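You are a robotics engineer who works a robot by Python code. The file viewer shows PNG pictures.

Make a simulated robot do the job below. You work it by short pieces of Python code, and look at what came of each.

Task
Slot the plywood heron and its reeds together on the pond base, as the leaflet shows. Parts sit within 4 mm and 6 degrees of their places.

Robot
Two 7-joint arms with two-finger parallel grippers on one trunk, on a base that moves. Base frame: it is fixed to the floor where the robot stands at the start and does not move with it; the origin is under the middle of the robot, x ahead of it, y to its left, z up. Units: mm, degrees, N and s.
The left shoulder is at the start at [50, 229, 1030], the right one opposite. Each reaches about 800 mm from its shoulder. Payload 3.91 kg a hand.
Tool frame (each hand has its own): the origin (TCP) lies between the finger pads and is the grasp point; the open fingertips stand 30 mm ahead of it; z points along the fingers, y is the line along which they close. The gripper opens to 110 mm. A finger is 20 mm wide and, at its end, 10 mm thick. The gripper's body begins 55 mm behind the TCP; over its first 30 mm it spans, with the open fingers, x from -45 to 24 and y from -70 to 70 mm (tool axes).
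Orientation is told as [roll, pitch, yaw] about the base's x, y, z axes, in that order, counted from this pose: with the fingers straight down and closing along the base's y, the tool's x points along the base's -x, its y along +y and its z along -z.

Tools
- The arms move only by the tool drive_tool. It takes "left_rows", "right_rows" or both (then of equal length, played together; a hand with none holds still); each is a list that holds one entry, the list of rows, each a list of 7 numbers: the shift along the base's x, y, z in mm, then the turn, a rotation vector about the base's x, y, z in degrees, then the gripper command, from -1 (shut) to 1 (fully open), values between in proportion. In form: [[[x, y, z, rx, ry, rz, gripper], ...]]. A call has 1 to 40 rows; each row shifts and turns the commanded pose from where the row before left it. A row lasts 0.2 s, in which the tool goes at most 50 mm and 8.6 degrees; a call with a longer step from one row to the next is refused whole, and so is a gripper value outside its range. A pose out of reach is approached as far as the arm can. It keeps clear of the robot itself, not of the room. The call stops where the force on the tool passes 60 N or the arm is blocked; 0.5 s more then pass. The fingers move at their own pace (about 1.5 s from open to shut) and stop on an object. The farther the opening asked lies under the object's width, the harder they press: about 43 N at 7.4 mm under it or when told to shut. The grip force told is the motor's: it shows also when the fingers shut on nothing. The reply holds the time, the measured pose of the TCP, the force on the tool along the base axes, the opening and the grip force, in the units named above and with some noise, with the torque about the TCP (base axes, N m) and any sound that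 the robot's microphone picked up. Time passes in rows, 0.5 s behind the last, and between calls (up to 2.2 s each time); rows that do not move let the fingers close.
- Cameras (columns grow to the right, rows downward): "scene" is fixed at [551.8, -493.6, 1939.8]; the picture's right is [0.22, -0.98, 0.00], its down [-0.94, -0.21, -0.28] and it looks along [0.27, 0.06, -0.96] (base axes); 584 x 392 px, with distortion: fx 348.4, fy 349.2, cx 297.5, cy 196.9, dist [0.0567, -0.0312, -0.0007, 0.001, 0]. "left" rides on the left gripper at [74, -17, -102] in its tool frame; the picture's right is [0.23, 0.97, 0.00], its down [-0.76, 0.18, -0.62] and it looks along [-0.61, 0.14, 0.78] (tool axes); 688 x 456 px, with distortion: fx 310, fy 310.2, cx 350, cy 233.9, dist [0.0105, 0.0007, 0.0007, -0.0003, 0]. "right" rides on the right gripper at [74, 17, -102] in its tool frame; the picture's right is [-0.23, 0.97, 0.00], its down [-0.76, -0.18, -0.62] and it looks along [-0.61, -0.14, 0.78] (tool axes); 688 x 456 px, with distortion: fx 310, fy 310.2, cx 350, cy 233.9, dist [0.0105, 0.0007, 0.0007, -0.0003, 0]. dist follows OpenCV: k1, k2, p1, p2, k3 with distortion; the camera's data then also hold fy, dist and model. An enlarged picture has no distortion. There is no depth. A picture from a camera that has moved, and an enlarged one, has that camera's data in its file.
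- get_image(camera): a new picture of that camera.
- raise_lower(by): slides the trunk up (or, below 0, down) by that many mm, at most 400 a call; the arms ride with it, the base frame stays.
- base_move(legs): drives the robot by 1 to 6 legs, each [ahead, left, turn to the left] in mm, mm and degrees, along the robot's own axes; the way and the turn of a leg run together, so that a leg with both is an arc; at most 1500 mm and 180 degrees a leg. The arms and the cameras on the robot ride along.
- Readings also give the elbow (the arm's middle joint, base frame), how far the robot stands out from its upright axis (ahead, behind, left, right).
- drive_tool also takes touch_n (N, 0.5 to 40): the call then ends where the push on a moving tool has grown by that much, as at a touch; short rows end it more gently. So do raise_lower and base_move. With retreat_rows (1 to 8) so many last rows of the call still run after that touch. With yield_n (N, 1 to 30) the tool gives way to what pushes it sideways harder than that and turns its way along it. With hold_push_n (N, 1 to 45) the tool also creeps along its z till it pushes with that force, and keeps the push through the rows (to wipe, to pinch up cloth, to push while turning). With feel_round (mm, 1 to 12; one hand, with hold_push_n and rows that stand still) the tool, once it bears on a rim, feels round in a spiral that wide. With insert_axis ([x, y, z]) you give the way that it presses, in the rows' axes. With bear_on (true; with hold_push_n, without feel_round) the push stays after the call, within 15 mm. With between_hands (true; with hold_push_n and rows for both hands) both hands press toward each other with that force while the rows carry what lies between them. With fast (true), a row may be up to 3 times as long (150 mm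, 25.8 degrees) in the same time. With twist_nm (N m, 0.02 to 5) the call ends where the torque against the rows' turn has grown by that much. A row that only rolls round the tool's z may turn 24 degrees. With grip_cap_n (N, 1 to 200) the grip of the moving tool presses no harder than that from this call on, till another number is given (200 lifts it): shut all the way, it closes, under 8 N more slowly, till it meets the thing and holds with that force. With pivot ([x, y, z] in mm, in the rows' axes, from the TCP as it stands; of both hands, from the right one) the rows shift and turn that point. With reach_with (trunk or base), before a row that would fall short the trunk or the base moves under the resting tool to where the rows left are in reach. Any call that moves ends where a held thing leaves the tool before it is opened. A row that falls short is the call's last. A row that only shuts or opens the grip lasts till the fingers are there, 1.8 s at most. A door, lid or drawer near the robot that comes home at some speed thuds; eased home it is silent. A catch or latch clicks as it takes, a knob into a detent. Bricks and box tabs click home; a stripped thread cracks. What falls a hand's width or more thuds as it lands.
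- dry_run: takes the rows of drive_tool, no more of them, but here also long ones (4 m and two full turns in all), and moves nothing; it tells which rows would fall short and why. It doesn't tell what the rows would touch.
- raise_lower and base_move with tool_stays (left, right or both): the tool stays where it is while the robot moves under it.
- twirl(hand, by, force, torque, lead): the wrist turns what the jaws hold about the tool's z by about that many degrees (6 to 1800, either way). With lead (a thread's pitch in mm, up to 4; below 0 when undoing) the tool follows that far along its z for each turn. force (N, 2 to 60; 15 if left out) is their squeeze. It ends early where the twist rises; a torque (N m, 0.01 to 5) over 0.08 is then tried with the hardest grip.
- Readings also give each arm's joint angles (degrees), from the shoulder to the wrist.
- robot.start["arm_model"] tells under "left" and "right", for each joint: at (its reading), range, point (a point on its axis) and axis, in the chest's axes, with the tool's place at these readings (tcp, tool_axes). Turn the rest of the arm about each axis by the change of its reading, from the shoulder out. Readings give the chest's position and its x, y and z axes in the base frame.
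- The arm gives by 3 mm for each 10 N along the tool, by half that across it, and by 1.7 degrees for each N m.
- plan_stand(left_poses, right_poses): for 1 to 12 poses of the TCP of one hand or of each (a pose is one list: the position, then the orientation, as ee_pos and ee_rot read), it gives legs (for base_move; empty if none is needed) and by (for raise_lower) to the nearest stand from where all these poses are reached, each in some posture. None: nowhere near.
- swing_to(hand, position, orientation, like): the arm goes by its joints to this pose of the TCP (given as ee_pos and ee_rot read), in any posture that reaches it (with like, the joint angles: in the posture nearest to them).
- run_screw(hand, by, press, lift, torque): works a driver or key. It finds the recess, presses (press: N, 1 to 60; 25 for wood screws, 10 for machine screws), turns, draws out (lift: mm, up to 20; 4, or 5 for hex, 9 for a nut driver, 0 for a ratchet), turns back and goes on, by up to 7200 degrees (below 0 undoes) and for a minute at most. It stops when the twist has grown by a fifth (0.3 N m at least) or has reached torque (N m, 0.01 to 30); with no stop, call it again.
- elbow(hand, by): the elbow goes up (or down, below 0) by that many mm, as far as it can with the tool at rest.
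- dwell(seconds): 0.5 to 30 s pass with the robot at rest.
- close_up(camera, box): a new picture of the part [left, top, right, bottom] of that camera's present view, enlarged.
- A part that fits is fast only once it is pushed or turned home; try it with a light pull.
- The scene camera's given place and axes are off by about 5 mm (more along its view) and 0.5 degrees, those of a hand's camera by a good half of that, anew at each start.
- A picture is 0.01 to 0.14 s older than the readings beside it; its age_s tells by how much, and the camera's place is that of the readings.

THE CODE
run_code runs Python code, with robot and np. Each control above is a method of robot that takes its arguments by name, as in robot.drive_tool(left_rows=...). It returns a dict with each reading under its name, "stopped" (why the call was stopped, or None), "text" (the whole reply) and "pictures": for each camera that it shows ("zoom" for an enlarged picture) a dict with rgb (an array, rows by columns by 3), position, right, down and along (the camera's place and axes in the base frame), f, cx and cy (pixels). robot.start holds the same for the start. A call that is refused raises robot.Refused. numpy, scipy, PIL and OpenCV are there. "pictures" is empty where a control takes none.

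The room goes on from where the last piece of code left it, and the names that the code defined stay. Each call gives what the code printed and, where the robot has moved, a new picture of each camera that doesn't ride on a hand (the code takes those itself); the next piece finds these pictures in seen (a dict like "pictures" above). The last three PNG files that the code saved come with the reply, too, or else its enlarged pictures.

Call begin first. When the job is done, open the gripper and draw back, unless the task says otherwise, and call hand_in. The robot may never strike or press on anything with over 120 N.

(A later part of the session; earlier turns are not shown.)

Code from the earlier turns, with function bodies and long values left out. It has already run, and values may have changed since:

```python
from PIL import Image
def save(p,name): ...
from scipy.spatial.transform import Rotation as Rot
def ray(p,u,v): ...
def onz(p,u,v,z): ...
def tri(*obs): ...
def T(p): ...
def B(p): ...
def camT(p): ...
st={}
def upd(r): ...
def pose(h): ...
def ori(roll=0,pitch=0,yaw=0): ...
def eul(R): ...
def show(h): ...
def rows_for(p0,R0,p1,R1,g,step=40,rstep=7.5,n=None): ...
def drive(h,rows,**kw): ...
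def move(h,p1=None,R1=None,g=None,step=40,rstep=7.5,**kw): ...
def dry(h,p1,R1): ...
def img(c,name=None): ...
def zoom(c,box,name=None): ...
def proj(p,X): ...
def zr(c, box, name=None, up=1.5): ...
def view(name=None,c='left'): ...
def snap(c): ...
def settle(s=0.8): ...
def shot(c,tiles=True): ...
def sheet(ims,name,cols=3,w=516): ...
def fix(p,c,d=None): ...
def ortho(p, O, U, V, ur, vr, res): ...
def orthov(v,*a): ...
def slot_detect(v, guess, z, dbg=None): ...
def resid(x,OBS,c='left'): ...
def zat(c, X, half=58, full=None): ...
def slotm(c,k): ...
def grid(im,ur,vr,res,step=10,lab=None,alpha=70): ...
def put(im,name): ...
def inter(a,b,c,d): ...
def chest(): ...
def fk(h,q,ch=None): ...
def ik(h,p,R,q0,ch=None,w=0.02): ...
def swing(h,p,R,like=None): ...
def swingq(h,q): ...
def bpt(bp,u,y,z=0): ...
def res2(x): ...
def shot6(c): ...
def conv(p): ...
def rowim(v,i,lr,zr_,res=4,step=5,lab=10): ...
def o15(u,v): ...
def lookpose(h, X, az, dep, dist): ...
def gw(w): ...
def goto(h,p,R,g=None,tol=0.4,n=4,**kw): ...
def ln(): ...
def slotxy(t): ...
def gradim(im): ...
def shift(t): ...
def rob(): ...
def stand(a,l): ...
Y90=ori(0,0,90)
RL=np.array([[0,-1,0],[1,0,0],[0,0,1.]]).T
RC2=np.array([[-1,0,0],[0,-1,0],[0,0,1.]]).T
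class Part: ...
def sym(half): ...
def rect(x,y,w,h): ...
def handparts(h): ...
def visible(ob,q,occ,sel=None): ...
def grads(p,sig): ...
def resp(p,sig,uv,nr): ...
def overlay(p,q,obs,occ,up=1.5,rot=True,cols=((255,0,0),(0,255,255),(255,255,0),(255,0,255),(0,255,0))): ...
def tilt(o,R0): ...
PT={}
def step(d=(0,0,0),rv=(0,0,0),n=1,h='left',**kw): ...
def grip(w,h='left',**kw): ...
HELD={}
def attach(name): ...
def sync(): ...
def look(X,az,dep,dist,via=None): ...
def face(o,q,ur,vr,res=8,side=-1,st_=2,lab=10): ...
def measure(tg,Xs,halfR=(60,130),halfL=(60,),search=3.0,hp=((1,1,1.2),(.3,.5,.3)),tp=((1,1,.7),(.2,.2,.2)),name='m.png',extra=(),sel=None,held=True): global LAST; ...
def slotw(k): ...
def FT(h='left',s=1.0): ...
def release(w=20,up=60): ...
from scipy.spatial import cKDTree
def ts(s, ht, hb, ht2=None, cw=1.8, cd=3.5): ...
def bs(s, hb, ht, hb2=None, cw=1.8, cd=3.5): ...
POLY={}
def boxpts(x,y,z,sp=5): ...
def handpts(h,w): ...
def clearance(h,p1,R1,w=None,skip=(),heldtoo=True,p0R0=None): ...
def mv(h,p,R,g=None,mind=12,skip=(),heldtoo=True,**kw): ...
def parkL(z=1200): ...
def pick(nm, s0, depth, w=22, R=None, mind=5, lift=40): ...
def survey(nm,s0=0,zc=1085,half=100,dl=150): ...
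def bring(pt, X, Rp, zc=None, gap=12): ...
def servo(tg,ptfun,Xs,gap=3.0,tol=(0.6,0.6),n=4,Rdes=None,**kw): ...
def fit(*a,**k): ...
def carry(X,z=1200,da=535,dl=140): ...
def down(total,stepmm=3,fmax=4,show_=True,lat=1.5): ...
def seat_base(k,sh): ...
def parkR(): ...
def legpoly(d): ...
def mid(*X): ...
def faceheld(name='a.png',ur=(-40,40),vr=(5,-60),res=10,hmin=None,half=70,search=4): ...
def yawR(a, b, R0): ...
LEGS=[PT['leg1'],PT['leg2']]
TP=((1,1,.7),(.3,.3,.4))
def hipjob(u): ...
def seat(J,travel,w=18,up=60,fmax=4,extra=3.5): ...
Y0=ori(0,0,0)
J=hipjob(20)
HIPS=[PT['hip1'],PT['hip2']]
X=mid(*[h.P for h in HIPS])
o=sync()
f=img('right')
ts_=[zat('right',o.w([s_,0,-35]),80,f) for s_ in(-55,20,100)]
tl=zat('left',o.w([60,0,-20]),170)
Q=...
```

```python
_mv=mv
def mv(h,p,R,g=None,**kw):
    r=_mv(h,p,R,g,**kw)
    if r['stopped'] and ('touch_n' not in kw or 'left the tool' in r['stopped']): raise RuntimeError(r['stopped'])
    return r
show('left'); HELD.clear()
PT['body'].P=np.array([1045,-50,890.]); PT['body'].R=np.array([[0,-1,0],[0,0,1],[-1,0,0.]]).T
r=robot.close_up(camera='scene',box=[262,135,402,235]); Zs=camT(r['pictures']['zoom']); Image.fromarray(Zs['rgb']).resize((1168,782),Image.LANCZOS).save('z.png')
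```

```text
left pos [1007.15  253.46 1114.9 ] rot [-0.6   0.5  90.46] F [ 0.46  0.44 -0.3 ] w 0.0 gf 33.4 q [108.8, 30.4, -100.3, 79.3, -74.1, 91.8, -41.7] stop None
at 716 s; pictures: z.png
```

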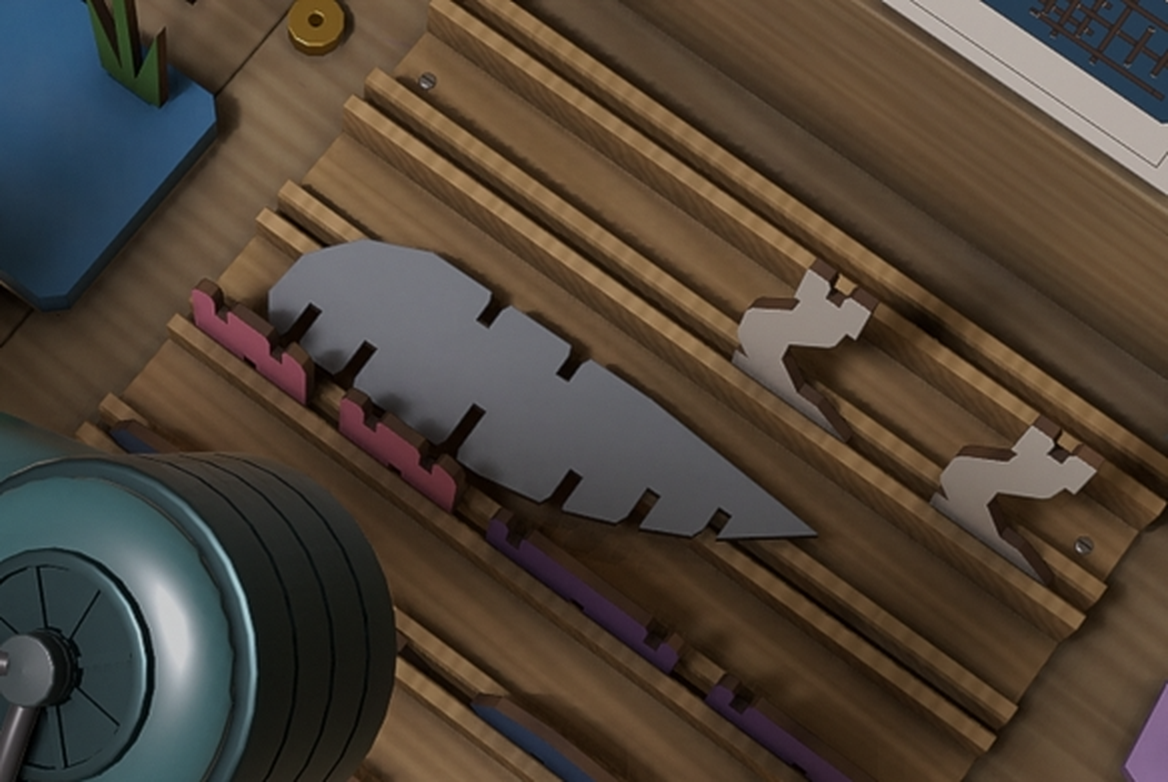

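```python
PT['body'].P=np.array([997,-50,872.]); PT['body'].R=np.array([[0,-1,0],[0,0,1],[-1,0,0.]]).T
print(np.linalg.det(PT['body'].R))
parkR(); grip(110); parkL(); stand(510,-150)
BV=[]
for p,R in [([1030,-70,1060],ori(0,12,90)),([990,-60,1060],ori(0,0,20)),([1040,-40,1060],ori(0,0,150))]:
    mv('left',p,R); BV.append(shot6('left'))
put(np.vstack([grid(orthov(v,[0,0,875],[0,1,0],[1,0,0],(90,-230),(1110,970),4),(90,-230),(1110,970),4,5,10,45) for v in BV[:2]]),'a.png')
```

```text
1.0
stand [ 510.35 -146.86    0.06] None
at 735 s; pictures: scene, a.png
```

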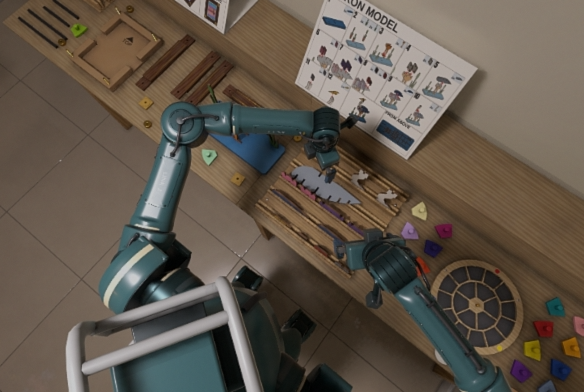

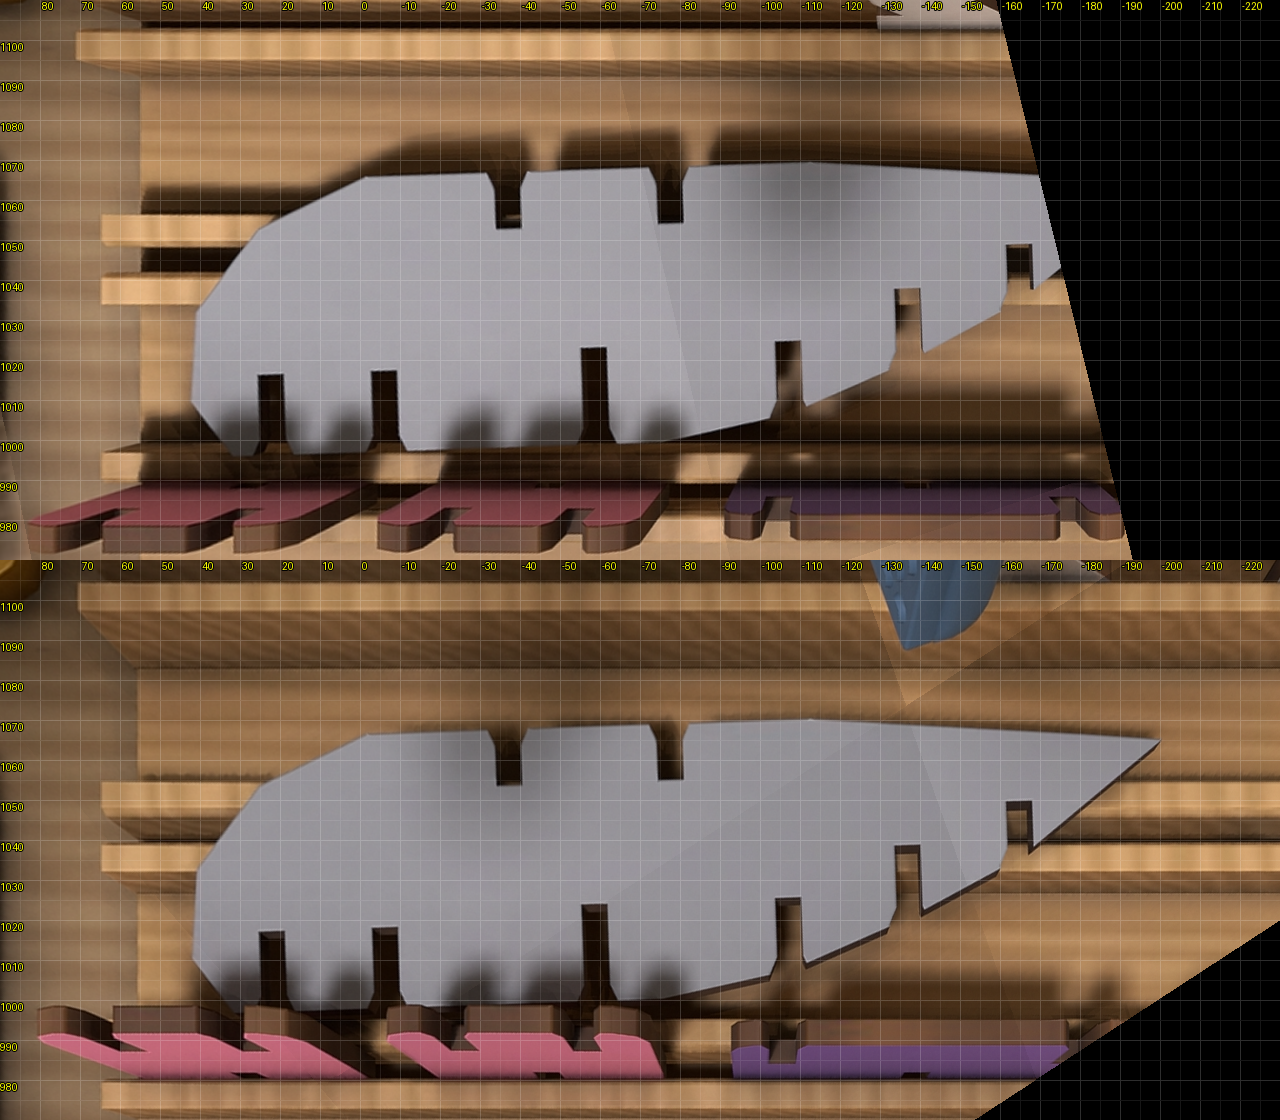

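```python
px=np.array([(192,402),(232,455),(251,454.4),(258,440),(258,375),(283,374),(285,440),(293,453),(365,451),(372,437),(371,371),(397,370),(398,436),(406,450),(576,445),(582,432),(581,348),(606,347),(609,430),(617,443),(664,441),(770,418),(777,402),(775,341),(801,341),(802,392),(806,405),(888,370),(895,352),(894,288),(920,288),(922,353),(1000,312),(1006,293),(1006,244),(1032,243),(1033,289),(1161,178),(811,162),(688,166),(682,182),(683,222),(657,223),(656,183),(648,167),(527,171),(521,186),(521,228),(496,229),(495,187),(487,172),(366,177),(259,229),(196,311)],float)
an=np.radians(1.85); d=(px-[596.5,444])/4; print(np.round(np.stack([d[:,0]*np.cos(an)-d[:,1]*np.sin(an),d[:,0]*np.sin(an)+d[:,1]*np.cos(an)],1),1).tolist())
POLY['body']=[(-100.7,-13.8),(-91,-0.1)]+ts(-80,0,-20)+ts(-52,0,-20)+ts(0,0,-24)+[(17,0),(43.4,-5.1),(45,-9),(44.8,-24),(51.2,-24),(51.2,-11.3),(52.6,-8),(73.2,-16.1),(74.8,-20.6),(74.8,-36.5),(81.2,-36.5),(81.2,-20.2),(101.3,-29.7),(102.8,-34.4),(102.8,-46.6),(109.2,-46.6),(109.2,-35.2),(142.2,-62),(55.5,-68.5)]+bs(20,-68.5,-54.5)+bs(-20,-68.5,-54.5)+[(-55.5,-68.5),(-82.6,-56.4),(-99,-36.4)]
o=PT['body']; o.shape(POLY['body']); o.P=np.array([999,-59.1,872.]); o.R=Rot.from_euler('z',1.85,degrees=True).as_matrix()@o.R
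RF=np.array([[0,-1,0],[0,0,1],[-1,0,0.]]).T
pics=[(t,'left') for v in BV for t in v['tiles']]
occ=[o,PT['pink1'],PT['pink2'],PT['purple1']]
Q=fit(pics,[o],occ,[((1,1,1),(.5,.5,.5))],search=1.5); print(o.P,tilt(o,RF))
c=o.w([0,3,-42]); print(c)
mv('left',[1041,c[1],1000],Y0,g=gw(56)); mv('left',[1041,c[1],916],Y0,skip=('body',),mind=8,step=20)
r=step((0,0,-16),n=10,touch_n=3); print(pose('left')[0],FT())
```

```text
[[-100.7, -13.8], [-91.2, -0.2], [-86.4, -0.2], [-84.5, -3.7], [-84.0, -20.0], [-77.8, -20.0], [-77.8, -3.5], [-75.9, -0.2], [-57.9, -0.1], [-56.0, -3.6], [-55.8, -20.1], [-49.3, -20.1], [-49.5, -3.6], [-47.6, -0.0], [-5.1, 0.1], [-3.5, -3.1], [-3.1, -24.1], [3.2, -24.2], [3.2, -3.4], [5.1, -0.1], [16.9, -0.2], [43.6, -5.1], [45.4, -9.0], [45.4, -24.3], [51.9, -24.1], [51.8, -11.3], [52.7, -8.1], [73.4, -16.1], [75.3, -20.6], [75.6, -36.6], [82.1, -36.4], [82.1, -20.1], [101.9, -29.7], [103.5, -34.4], [103.9, -46.7], [110.4, -46.7], [110.3, -35.2], [143.2, -61.9], [55.9, -68.7], [25.1, -68.7], [23.5, -64.8], [23.4, -54.8], [16.9, -54.7], [17.0, -64.7], [15.1, -68.8], [-15.2, -68.8], [-16.8, -65.1], [-17.1, -54.6], [-23.4, -54.5], [-23.3, -65.0], [-25.2, -68.8], [-55.4, -68.6], [-82.6, -56.4], [-99.0, -36.5]]
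[999.44 -59.72 873.62] [-0.29  0.37  1.73]
[1041.44  -58.44  876.35]
STOPPED stopped in row 7 (left hand): the force on the tool changed by as much as was asked; the commanded pose now lies on the row's line, as far along as the tool got
[1039.55  -59.7   908.8 ] (array([0.28, 0.27, 0.34]), array([0., 0., 0.]))
at 744 s; pictures: scene
```

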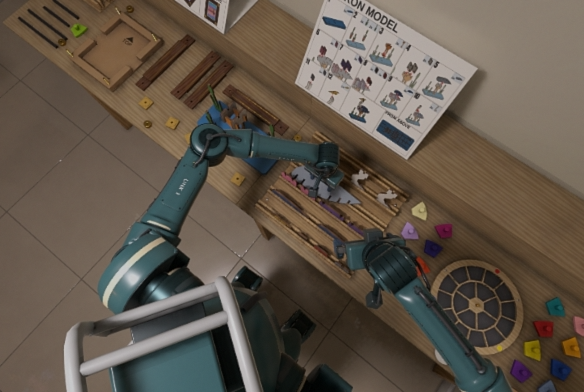

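```python
POLY['body']=[(-100,-13.7),(-90.5,-0.1)]+ts(-80,0,-20)+ts(-52,0,-20)+ts(0,0,-24)+[(17,0),(43.1,-5.1),(44.8,-9),(44.8,-24),(51.2,-24),(51.2,-11.3),(52.3,-8),(72.8,-16),(74.8,-20.4),(74.8,-36.2),(81.2,-36.2),(81.2,-20),(101,-29.5),(102.8,-34.1),(102.8,-46.2),(109.2,-46.2),(109.2,-35),(142,-61.5),(55,-68)]+bs(20,-68,-54)+bs(-20,-68,-54)+[(-55,-68),(-82,-56),(-98.2,-36.2)]
o.shape(POLY['body'])
step((1.0,0,-1.8),n=2); F,M=FT(); print(F)
if F[2]<2.5: step((0,0,-1),n=1); print(FT())
for i in range(3):
    step((3,0,0),n=3); print(pose('left')[0],FT(s=0.6))
step((0,0,25),n=5); mv('left',[1030,-70,1040],ori(0,12,90),g=1.0); v=shot6('left')
o.P+=[9,0,0]
Q=fit([(t,'left') for t in v['tiles']],[o],occ,[((3,2,.7),(.5,.5,2))],search=8); print(o.P,tilt(o,RF))
put(grid(orthov(v,[0,0,877],[0,1,0],[1,0,0],(90,-180),(1110,970),4),(90,-180),(1110,970),4,5,10,45),'a.png')
```

```text
[-1.23  1.    4.04]
[1042.7   -58.67  908.  ] (array([-1.76,  0.18,  3.77]), array([-0.02,  0.1 ,  0.01]))
[1045.42  -57.62  908.7 ] (array([-1.12,  0.04,  3.66]), array([-0.01,  0.06, -0.01]))
[1050.99  -58.44  908.  ] (array([-0.57, -0.42,  4.24]), array([-0.14, -0.01, -0.02]))
[1007.21  -62.34  874.08] [-0.06  0.18  4.61]
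at 755 s; pictures: scene, a.png
```

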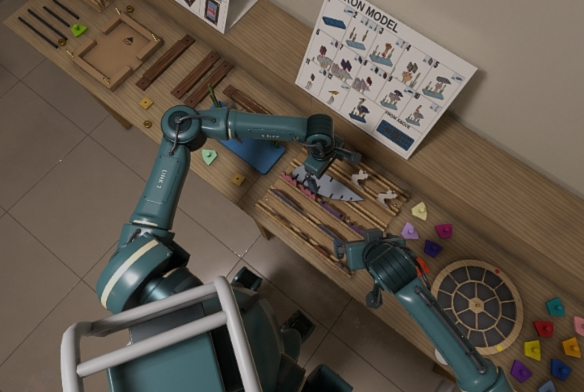

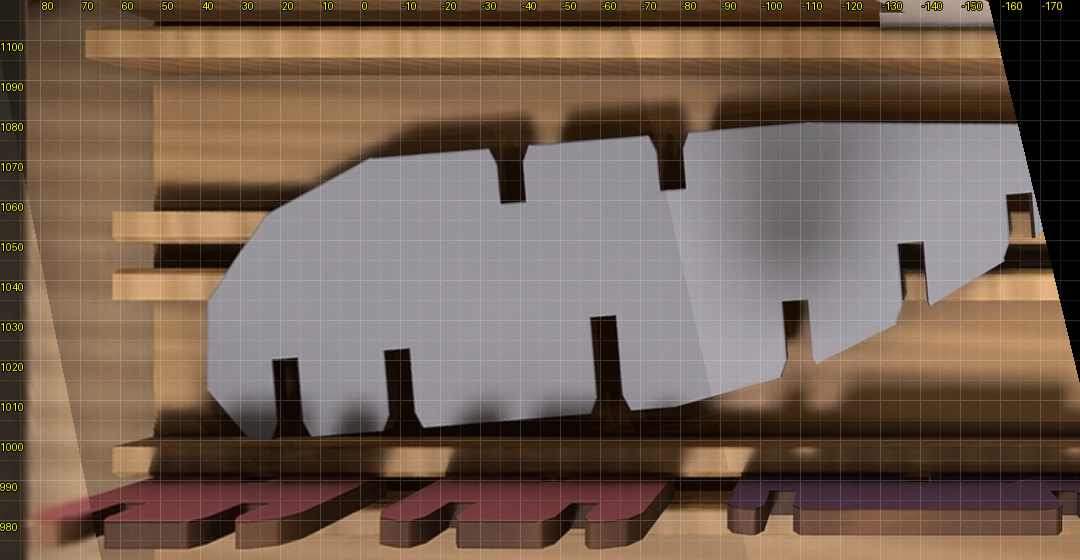

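```python
c=o.w([-45,3,-38]); print(c)
mv('left',[c[0],c[1],1000],ori(0,0,4),g=gw(2)); mv('left',[c[0],c[1],917],ori(0,0,4),skip=('body',),mind=8,step=20)
r=step((0,0,-16),n=10,touch_n=3); step((0,0,-1.5),n=2); F,M=FT(); print(pose('left')[0],F)
if F[2]<2.5: step((0,0,-1),n=1); print(FT())
for i in range(2):
    step((3.2,0,0),(0,0,-1.8),n=3); print(pose('left')[0],FT(s=0.6))
step((0,0,25),n=5); mv('left',[1030,-70,1040],ori(0,12,90),g=1.0); v=shot6('left')
o.P+=[4,0,0]; o.R=Rot.from_euler('z',-2,degrees=True).as_matrix()@o.R
Q=fit([(t,'left') for t in v['tiles']],[o],occ,[((3,2,.7),(.5,.5,2))],search=8); print(o.P,tilt(o,RF))
put(grid(orthov(v,[0,0,877],[0,1,0],[1,0,0],(90,-180),(1110,970),4),(90,-180),(1110,970),4,5,10,45),'a.png')
```

```text
[1041.48  -14.42  876.92]
STOPPED stopped in row 8 (left hand): the force on the tool changed by as much as was asked; the commanded pose now lies on the row's line, as far along as the tool got
[1043.69  -16.15  906.6 ] [-0.16  0.52  2.55]
[1046.07  -13.93  908.8 ] (array([-1.52,  0.15,  2.61]), array([-0.01,  0.  ,  0.02]))
[1048.19  -13.49  908.4 ] (array([-2.94,  0.15,  5.  ]), array([ 0.03,  0.05, -0.02]))
[1009.52  -63.    874.16] [-0.09  0.15  6.74]
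at 771 s; pictures: scene, a.png
```

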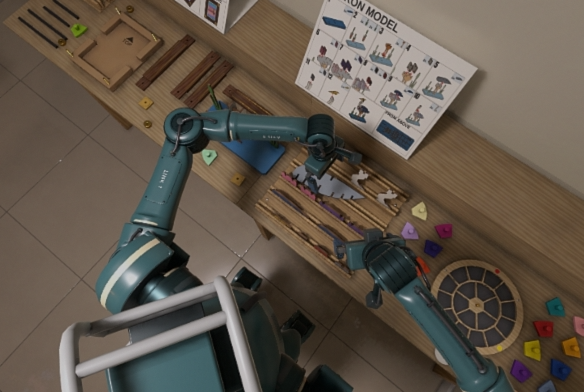

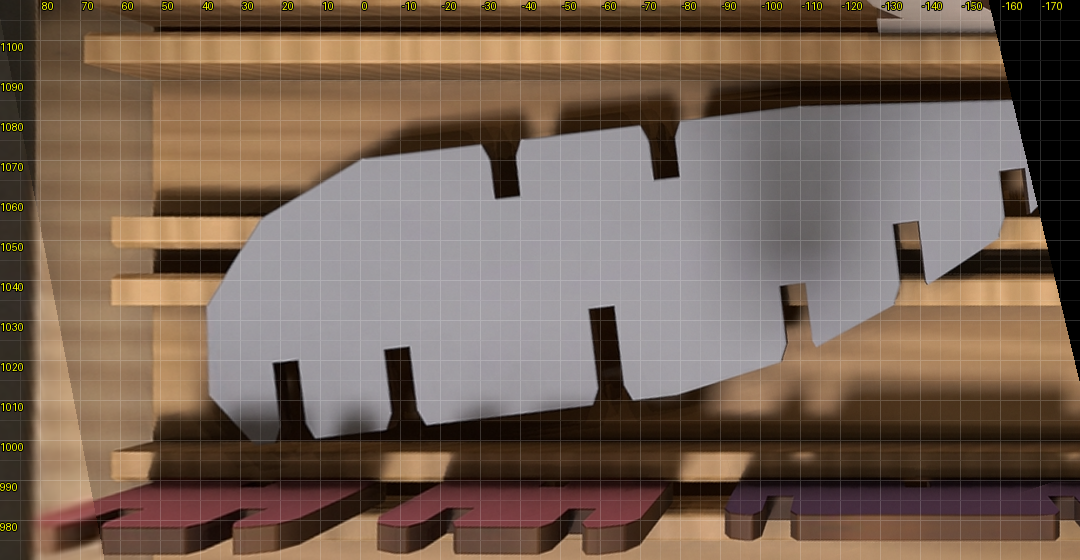

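```python
def centroid(P):
    P=np.array(P);x,y=P.T;c=x*np.roll(y,-1)-np.roll(x,-1)*y;A=c.sum()/2;return ((x+np.roll(x,-1))*c).sum()/6/A,((y+np.roll(y,-1))*c).sum()/6/A,A
print(centroid(POLY['body']))
mv('left',[1000,60,1150],ori(0,0,60)); mv('left',[930,200,1200],ori(0,0,30))
Rp=ori(0,0,96.7); gp=o.w([5,0,-34]); print(gp)
Rh=np.array([[-1,0,0],[0,0,1],[0,1,0.]]).T; print(np.linalg.det(Rh))
q=np.array(st['right_joint angles']); 
q,e=ik('right',np.array([gp[0],gp[1],900]),Rp,q); print(q,e,fk('right',q)[2][3])
rv=Rot.from_matrix(Rh@Rp.T).as_rotvec()
for t in np.linspace(0,1,6):
    p=np.array([gp[0],gp[1],1070])*(1-t)+t*np.array([980,-30,1060]); q,e=ik('right',p,Rot.from_rotvec(rv*t).as_matrix()@Rp,q); print(q,round(e,1),fk('right',q)[2][3])
mv('right',[gp[0]-40,gp[1]-60,1120],ori(0,0,80),g=gw(75)); mv('right',[gp[0],gp[1],970],Rp,step=25); show('right')
```

```text
(np.float64(5.054251715348259), np.float64(-36.66432449934318), np.float64(-11710.449999999999))
[1043.87  -63.98  874.07]
1.0
[  83.1   -14.92 -108.58   37.86   99.27  -74.46  -44.28] 0.05944420452456664 [ 851.11 -281.78 1167.21]
[ 100.55  -11.73 -100.29   44.21  106.09  -88.88  -42.04] 0.0 [ 854.41 -297.69 1260.27]
[ 95.56  -7.31 -93.32  42.39 116.26 -88.39 -32.32] 0.0 [ 862.84 -320.75 1237.31]
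[ 89.21   0.41 -87.18  49.03 125.61 -81.54 -19.79] 0.0 [ 869.21 -362.24 1205.63]
[ 80.9    9.16 -82.07  60.61 133.59 -68.38  -8.01] 0.0 [ 864.7  -409.81 1162.76]
[ 70.68  16.56 -77.64  73.63 140.22 -50.52   0.61] 0.0 [ 845.9  -449.58 1112.78]
[ 58.17  20.58 -72.55  85.92 145.9  -30.2    4.85] 0.0 [ 814.2  -470.93 1057.39]
right pos [1043.46  -63.83  969.9 ] rot [-0.1  -0.4  96.26] F [-0.6  -0.61 -1.3 ] w 75.1 gf 0.0 q [93.9, -12.2, -108.4, 45.0, 106.6, -79.0, -41.5] stop None
at 780 s; pictures: scene
```

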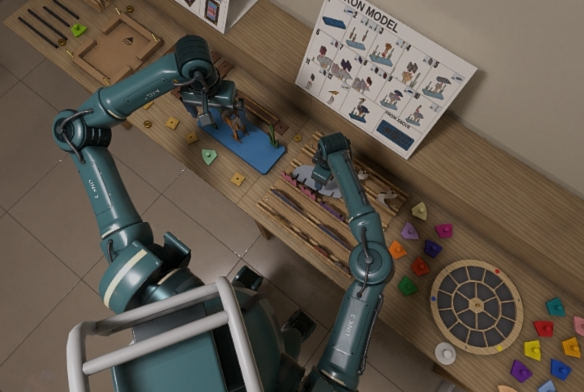

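```python
r=upd(robot.base_move(legs=[[10,80,0]],tool_stays='right')); print(rob(),r['stopped']); show('right')
def relR(ob,half=170,name='a.png',c='right',sg=((2,2,.7),(.4,.4,.7))):
    settle(0.6); f=img(c); t=zat(c,ob.w([15,0,-34]),half,f); oc=[ob]+handparts(c)
    Q=fit([(t,c)],[ob],oc,[sg],search=3,campri=(0.01,0.01)); p,R=pose(c)
    put(overlay(t,Q[0],[ob],oc,1.5),name); return R.T@(ob.w([5,0,-34])-p),tilt(ob,R@np.array([[1,0,0],[0,0,-1],[0,1,0.]]).T)
mv('right',[gp[0]+0.5,gp[1],945],Rp,skip=('body',),mind=5,step=15); print(relR(o))
gp=o.w([5,0,-34]); mv('right',[gp[0]+0.5,gp[1],917],Rp,skip=('body',),mind=1,step=8,touch_n=3); print(relR(o)); show('right')
```

```text
[517.01 -72.1   -0.04] None
right pos [1044.85  -65.61  970.5 ] rot [-0.2  -0.4  96.26] F [-0.69 -0.65 -1.3 ] w 75.1 gf 0.0 q [97.8, 4.6, -109.5, 66.9, 105.1, -75.7, -37.4] stop None
(array([ 0.16,  0.41, 72.23]), array([-0.23, -0.2 ,  0.1 ]))
(array([ 0.92, -1.17, 41.16]), array([0.22, 0.04, 0.23]))
right pos [1042.87  -62.56  916.2 ] rot [-0.    0.3  96.76] F [ 0.16 -0.59 -0.5 ] w 75.1 gf 0.0 q [91.0, 2.5, -111.8, 63.5, 100.8, -71.4, -38.0] stop None
at 786 s; pictures: scene, a.png
```

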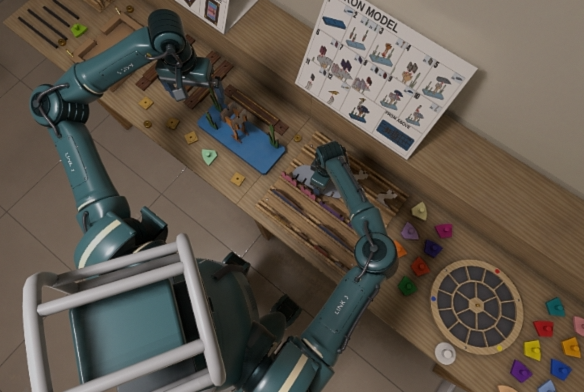

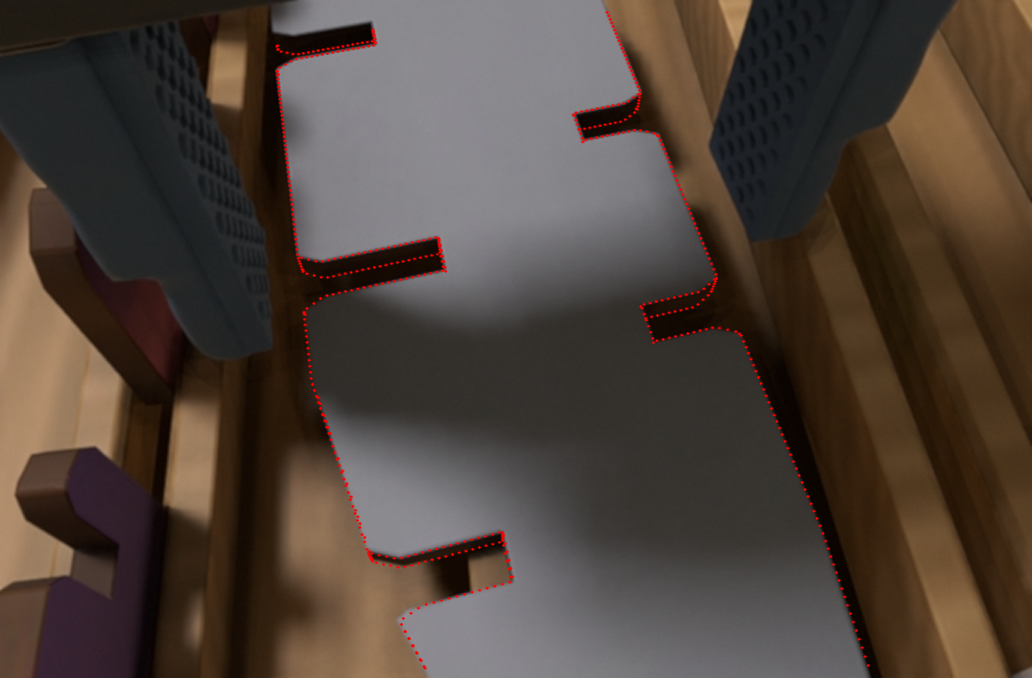

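```python
step((1.3,0,0),h='right',n=1); grip(72.5,'right')
r=step((0,0,-10),n=10,h='right',touch_n=3); print(relR(o),FT('right')); show('right')
if not r['stopped']:
    r=step((0.3,0,-7),n=7,h='right',touch_n=3); print(relR(o),FT('right')); show('right')
```

```text
(array([-0.15,  1.37, 31.99]), array([0.25, 0.31, 0.02])) (array([-0.06, -0.01,  0.19]), array([ 0.03, -0.01,  0.  ]))
right pos [1044.67  -63.82  907.8 ] rot [-0.3   0.3  96.86] F [-0.42 -0.75 -0.1 ] w 72.1 gf 0.0 q [89.9, 2.4, -111.9, 62.9, 100.0, -70.5, -38.2] stop None
(array([ 0.59,  0.81, 24.98]), array([0.19, 0.58, 0.12])) (array([0.18, 0.09, 0.19]), array([ 0.03, -0.01, -0.02]))
right pos [1045.05  -62.98  899.3 ] rot [-0.3   0.3  96.86] F [ 0.28 -1.08  0.6 ] w 72.1 gf 0.0 q [89.1, 2.2, -112.1, 62.3, 99.5, -70.0, -38.3] stop None
at 795 s; pictures: scene, a.png
```

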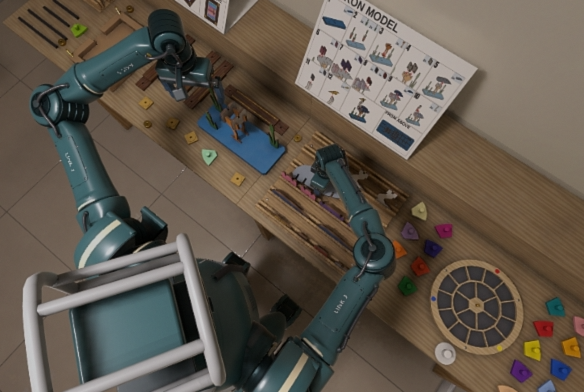

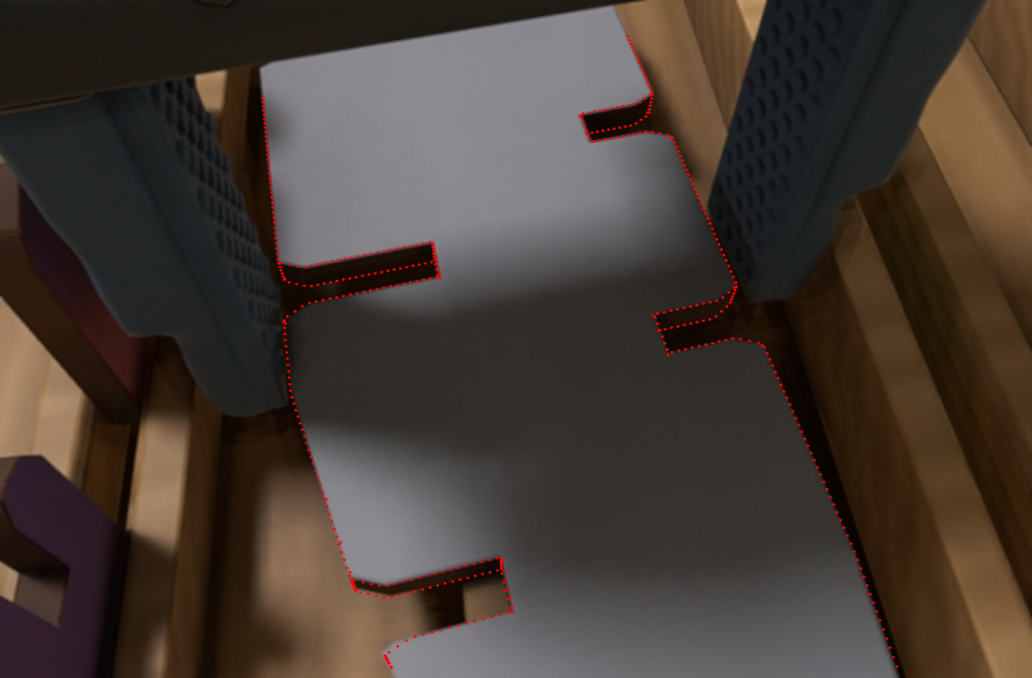

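```python
r=step((-0.3,0,-4),n=4,h='right',touch_n=3); print(FT('right'))
grip(None,'right'); print(st['right_grip_width'],st['right_grasp_force'],FT('right'))
r=step((0,0,8),n=4,h='right',touch_n=8); print(st['right_grip_width'],FT('right'))
o.P+=[0,0,8]; print(relR(o,sg=((2,2,2),(1,1,1)))); settle(4); print(relR(o,sg=((2,2,2),(1,1,1))))
```

```text
(array([ 0.11, -0.04,  0.11]), array([ 0.03,  0.01, -0.02]))
66.6 42.7 (array([0.14, 0.3 , 0.04]), array([-0.  , -0.02,  0.  ]))
66.6 (array([ 0.23, -0.07, -0.36]), array([ 0.02, -0.01, -0.02]))
(array([ 2.4 ,  0.09, 21.57]), array([0.1 , 0.55, 0.6 ]))
(array([ 2.4 ,  0.07, 21.69]), array([0.11, 0.51, 0.6 ]))
at 806 s; pictures: scene, a.png
```

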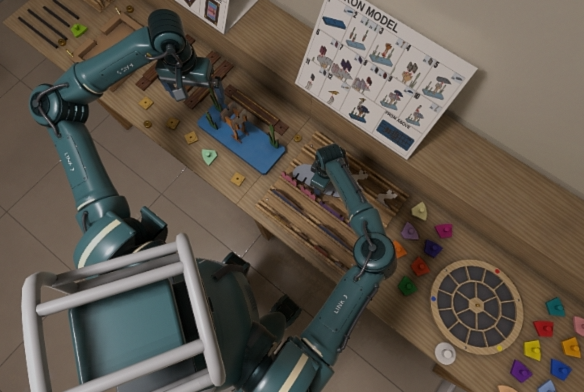

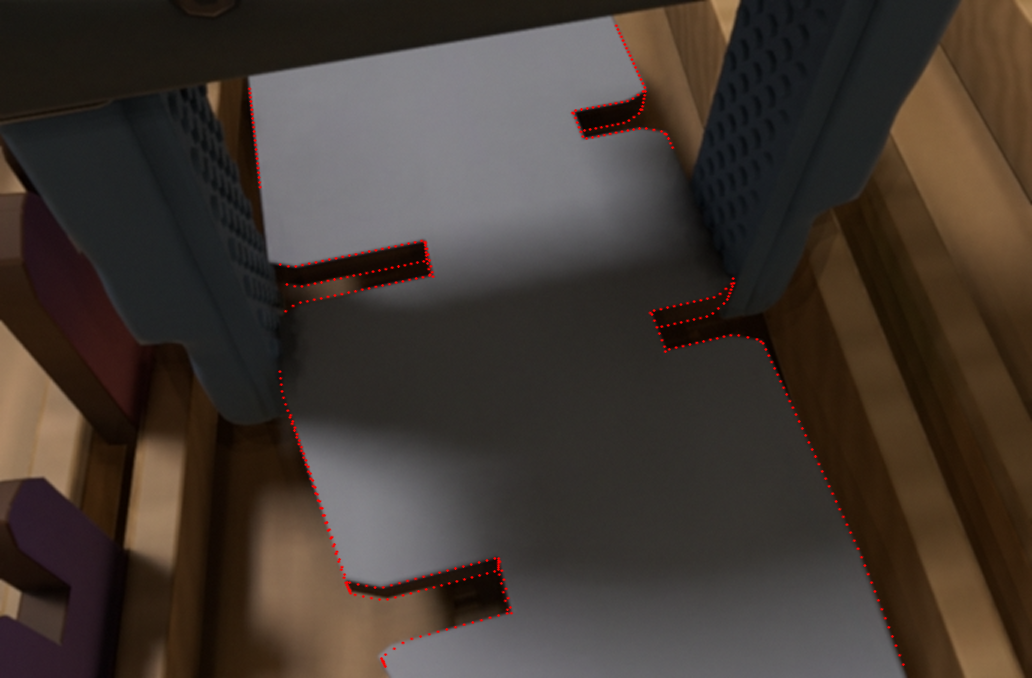

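```python
p,R=pose('right'); HR=dict(p=R.T@(o.P-p),R=R.T@o.R)
def syncR():
    p,R=pose('right'); o=PT['body']; o.P=p+R@HR['p']; o.R=R@HR['R']; return o
def mvR(p1,R1,stp=10,rs=3):
    p0,R0=pose('right'); p1=np.array(p1,float); o=PT['body']; rv=Rot.from_matrix(R1@R0.T).as_rotvec()
    oth=[x for k,x in PT.items() if k!='body']; pl,Rl=pose('left'); tr=cKDTree(np.vstack([x.w(x.pts) for x in oth]+[pl+handpts('left',st['left_grip_width'])@Rl.T]))
    dm=min(tr.query(p0+(p1-p0)*t+(HR['p']+o.pts@HR['R'].T)@(Rot.from_rotvec(rv*t).as_matrix()@R0).T)[0].min() for t in np.linspace(0,1,25))
    print('plate clearance',dm); assert dm>7
    mv('right',p1,R1,skip=('body',),mind=1.5,step=stp,rstep=rs); syncR(); print(st['right_grip_width'],T(st['right_elbow']))
step((0,0,15),n=5,h='right',touch_n=8); p=pose('right')[0]
mvR([p[0]+1,p[1],985],Rp,6)
mvR([985,-50,1030],Rp)
mvR([955,-50,1030],ori(0,0,0))
mvR([955,-70,1020],Rh); show('right'); print(o.P,o.R)
```

```text
plate clearance 11.863211577557248
66.6 [ 879.69 -305.22 1237.6 ]
plate clearance 13.786594857088527
66.6 [ 872.39 -324.54 1274.7 ]
plate clearance 71.95371465419903
66.6 [ 858.49 -318.67 1317.9 ]
plate clearance 65.17706480363668
66.7 [ 749.29 -478.69 1028.4 ]
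right pos [ 956.63  -68.89 1019.7 ] rot [89.9   0.1  -0.04] F [ 0.31 -0.19 -0.4 ] w 66.7 gf 42.9 q [43.9, 38.3, -61.7, 97.7, 144.3, -40.0, 1.4] stop None
[ 958.95  -47.45 1053.78] [[-1.   -0.   -0.01]
 [ 0.   -1.   -0.01]
 [-0.01 -0.01  1.  ]]
at 826 s; pictures: scene
```

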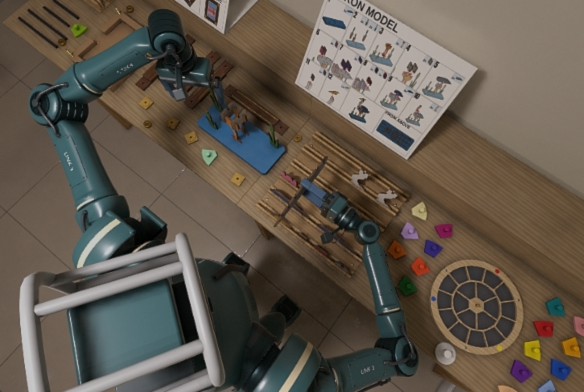

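```python
g=o.w([-28,0,0]); grip(30)
mv('left',[g[0],g[1],1170],Y0); mv('left',[g[0],g[1],g[2]+45],Y0,skip=('body',),step=20); settle()
def meas_ho():
    settle(0.6); o=syncR(); pics=[(zat('left',o.w([10,0,-20]),170),'left'),(zat('right',o.w([0,0,-25]),200),'right')]; oc=[o]+handparts('left')+handparts('right')
    Q=fit(pics,[o],oc,[((1,1,1),(.5,.5,.5))],search=4,verbose=True); put(np.hstack([overlay(p,q,[o],oc,1) for (p,c),q in zip(pics,Q)]),'a.png')
    p,R=pose('left'); print('origin in left tool',R.T@(o.P-p),'turn',tilt(o,R@Y0.T@RC2))
meas_ho()
```

```text
Traceback (most recent call last):
  File "code85", line 3, in <module>
    mv('left',[g[0],g[1],1170],Y0); mv('left',[g[0],g[1],g[2]+45],Y0,skip=('body',),step=20); settle()
                                    ~~^^^^^^^^^^^^^^^^^^^^^^^^^^^^^^^^^^^^^^^^^^^^^^^^^^^^^^
  File "code75", line 4, in mv
    r=_mv(h,p,R,g,**kw)
  File "code53", line 55, in mv
    if c[0]<mind: raise RuntimeError('too near: %s %s'%(c,p))
                  ^^^^^^^^^^^^^^^^^^^^^^^^^^^^^^^^^^^^^^^^^^^
RuntimeError: too near: (10.1, 'right') [ 986.95  -47.55 1099.02]
at 830 s; pictures: scene
```

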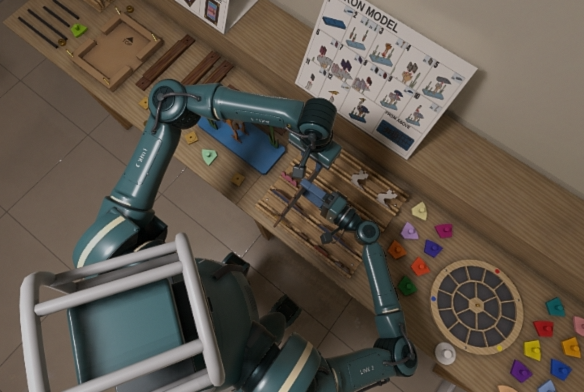

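```python
def meas_ho():
    settle(0.6); o=syncR(); pics=[(zat('left',o.w([10,0,-20]),170),'left'),(zat('right',o.w([0,0,-25]),200),'right')]; oc=[o]+handparts('left')+handparts('right')
    Q=fit(pics,[o],oc,[((1,1,1),(.5,.5,.5))],search=4,verbose=True); put(np.hstack([overlay(p,q,[o],oc,1) for (p,c),q in zip(pics,Q)]),'a.png')
    p,R=pose('left'); print('origin in left tool',R.T@(o.P-p),'turn',tilt(o,R@Y0.T@RC2))
print(dry('left',g+[0,0,-1],Y0))
mv('left',[g[0],g[1],g[2]+42],Y0,skip=('body',),step=20,mind=6); meas_ho()
```

```text
every row is in reach
fit [('left', 'body', 245, 277, 0.14), ('right', 'body', 384, 401, 0.14)] cam [ 1.04 -0.25 -0.08  0.02  0.1   0.05  0.5   0.49 -1.04 -0.02  0.04 -0.01]
origin in left tool [28.58  2.69 42.06] turn [ 0.14 -0.43  0.03]
at 832 s; pictures: scene, a.png
```

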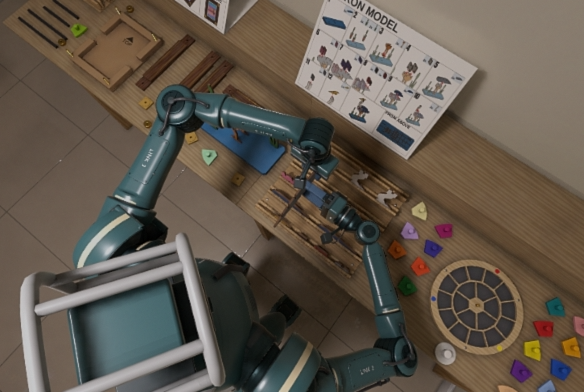

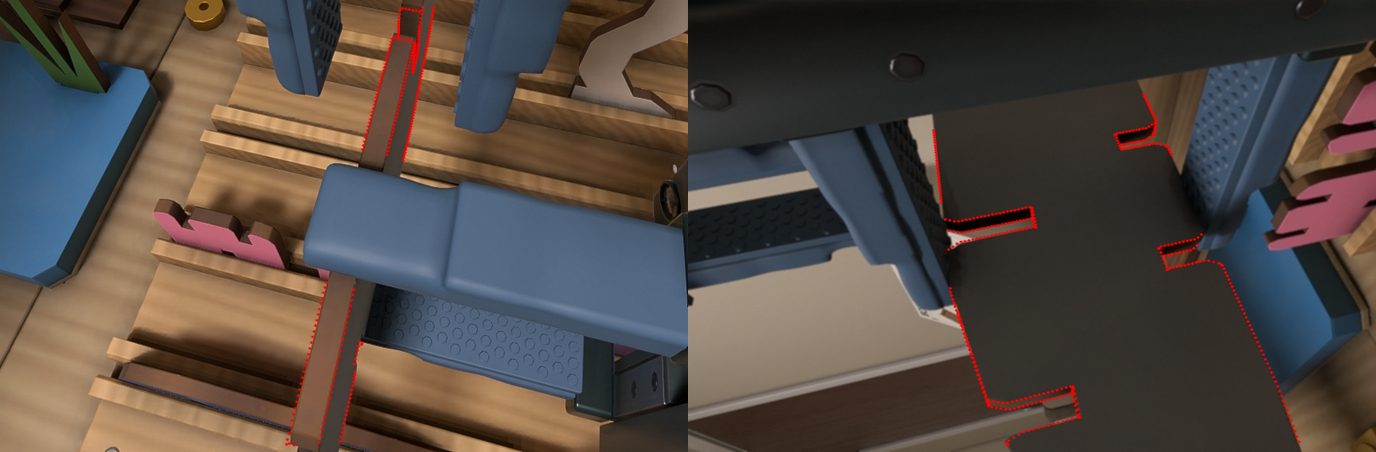

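```python
step((0,2.2,0),n=1); r=step((0,0,-42),n=10,touch_n=3); grip(14); meas_ho()
p,R=pose('left'); dy=(R.T@(o.w([-28,0,-15])-p))[1]; print(dy)
if abs(dy)>0.8: step((0,dy,0))
grip(None); print(st['left_grip_width'],st['left_grasp_force'],FT(),FT('right'))
```

```text
fit [('left', 'body', 111, 123, 0.11), ('right', 'body', 336, 385, 0.14)] cam [ 1.    0.5  -0.31 -0.03  0.08  0.05 -0.04  0.37 -1.12 -0.01 -0.   -0.02]
origin in left tool [29.24 -0.39  0.09] turn [-0.02 -0.42  0.14]
-0.32934349259757606
5.1 43.0 (array([-0.07, -1.09, -0.08]), array([-0.  , -0.02,  0.  ])) (array([ 0.02,  0.97, -0.52]), array([-0.02, -0.03,  0.01]))
at 839 s; pictures: scene, a.png
```

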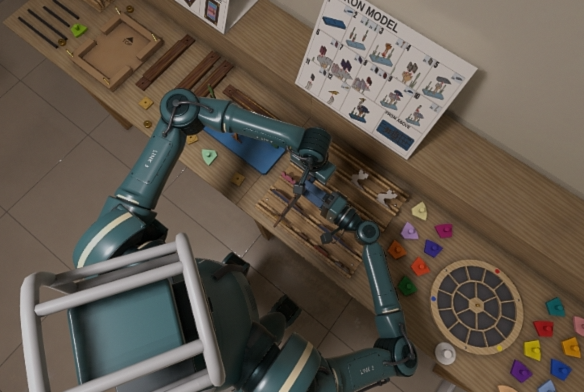

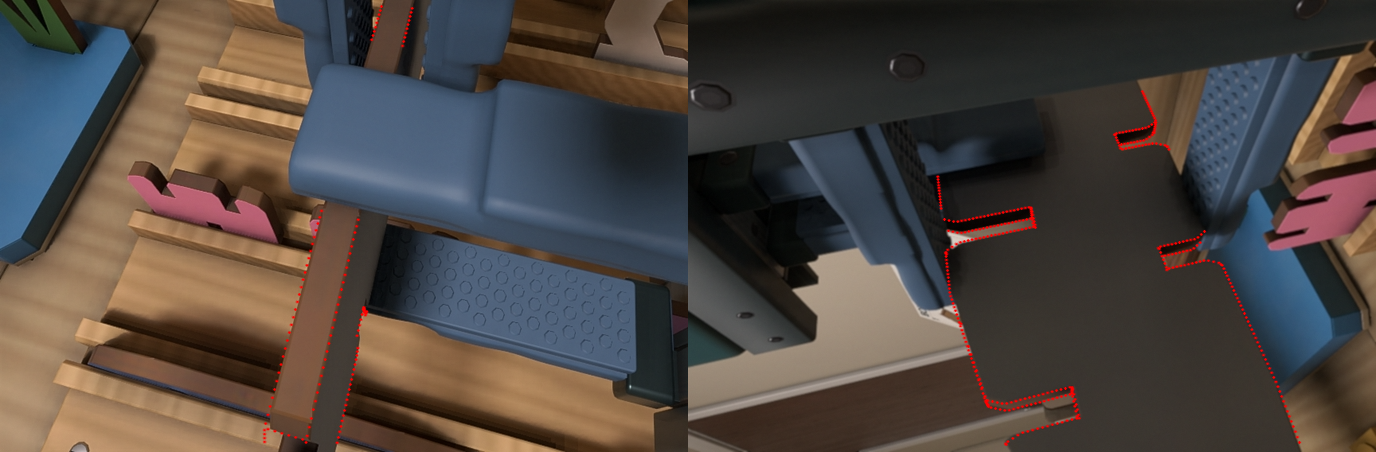

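```python
attach('body'); HELD['p'][1]=0
grip(78,'right'); 
for i in range(3):
    settle(3); o=sync(); t=zat('right',o.w([0,0,-25]),200); oc=[o]+handparts('left')+handparts('right')
    Q=fit([(t,'right')],[o],oc,[((1,1,1),(.5,.5,.5))],search=3,campri=(.01,.01)); print(o.P,tilt(o,RC2),st['left_grip_width'],T(st['left_mean force']))
put(overlay(t,Q[0],[o],oc,1),'a.png')
step((0,-30,0),n=6,h='right',touch_n=3); step((0,-70,20),n=5,h='right'); grip(110,'right'); show('right')
```

```text
[ 960.02  -45.44 1053.41] [ 0.08 -0.37 -0.36] 5.1 [ 0.2  -0.06 -0.07]
[ 959.94  -45.47 1053.4 ] [ 0.08 -0.37 -0.35] 5.1 [0.09 0.19 0.15]
[ 960.03  -45.41 1053.4 ] [ 0.08 -0.38 -0.37] 5.1 [ 0.06 -0.09 -0.1 ]
right pos [ 958.18 -170.17 1042.9 ] rot [90.1  -0.1  -0.04] F [1.1  0.96 0.3 ] w 109.6 gf 0.2 q [33.7, 47.4, -43.2, 99.2, 143.0, -55.0, 5.1] stop None
at 853 s; pictures: scene, a.png
```

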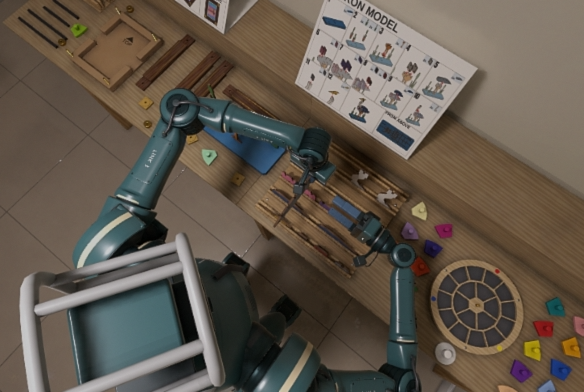

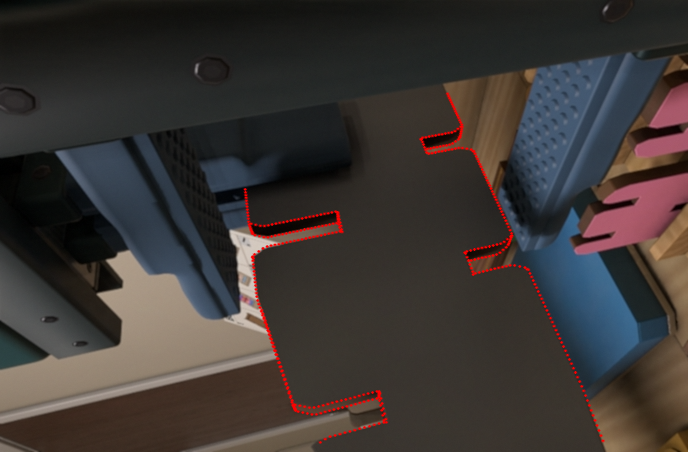

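```python
def mv(h,p,R,g=None,**kw):
    if h=='left' and HELD: kw['step']=min(kw.get('step',14),14); kw['rstep']=3.5
    r=_mv(h,p,R,g,**kw)
    if r['stopped'] and ('touch_n' not in kw or 'left the tool' in r['stopped']): raise RuntimeError(r['stopped'])
    return r
mv('right',[930,-260,1120],ori(45,-15,20)); mv('right',[890,-280,1180],ori(0,-22,45)); show('right'); print(T(st['right_elbow']))
p=pose('left')[0]; mv('left',[975,20,1130],Y90); show('left')
stand(476,100); print(st['left_grip_width'])
HIPS=[PT['hip1'],PT['hip2']]; X=mid(*[h.P for h in HIPS])
bring([0,0,-68],X,RL,gap=10); parkR()
look(X+[0,0,15],18,15,280)
def longjob(tg,pt,ends,hR=(90,170),hL=(130,),R0=RL):
    return dict(tg=tg,ptfun=lambda o:(o.w(pt),mid(*ends())),Xs=[mid(*ends())+[0,0,3],mid(*ends())],Rdes=lambda:yawR(*ends(),R0),halfR=hR,halfL=hL,tp=TP)
J=longjob(HIPS,[0,0,-68],lambda:[h.P for h in HIPS]); print(servo(search=4,**J)); print([h.P for h in HIPS])
```

```text
right pos [ 890.84 -279.26 1179.2 ] rot [  0.2  -22.    45.26] F [ 0.8  -0.07 -0.6 ] w 109.6 gf 0.1 q [82.6, 60.7, -47.7, 126.2, 101.1, -100.1, 21.1] stop None
[ 734.52 -562.54 1193.7 ]
left pos [ 973.81   21.39 1129.5 ] rot [ 0.   -0.1  90.06] F [-0.17  0.36 -0.4 ] w 5.1 gf 43.5 q [109.8, 28.4, -95.5, 95.1, -72.4, 92.6, -23.4] stop None
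stand [477.49 100.95  -0.44] None
5.1
viewer [ 874.73  207.32 1127.1 ] elbow [ 835.45 -129.63 1182.2 ]
off [-1.87  1.68 12.08] turn needed [ 0.26 -0.2  -1.07]
off [-0.32  0.38  2.68] turn needed [ 0.22 -0.14  0.41]
True
[array([1008.29,  277.71, 1033.98]), array([1007.89,  237.52, 1033.81])]
at 874 s; pictures: scene, m.png
```

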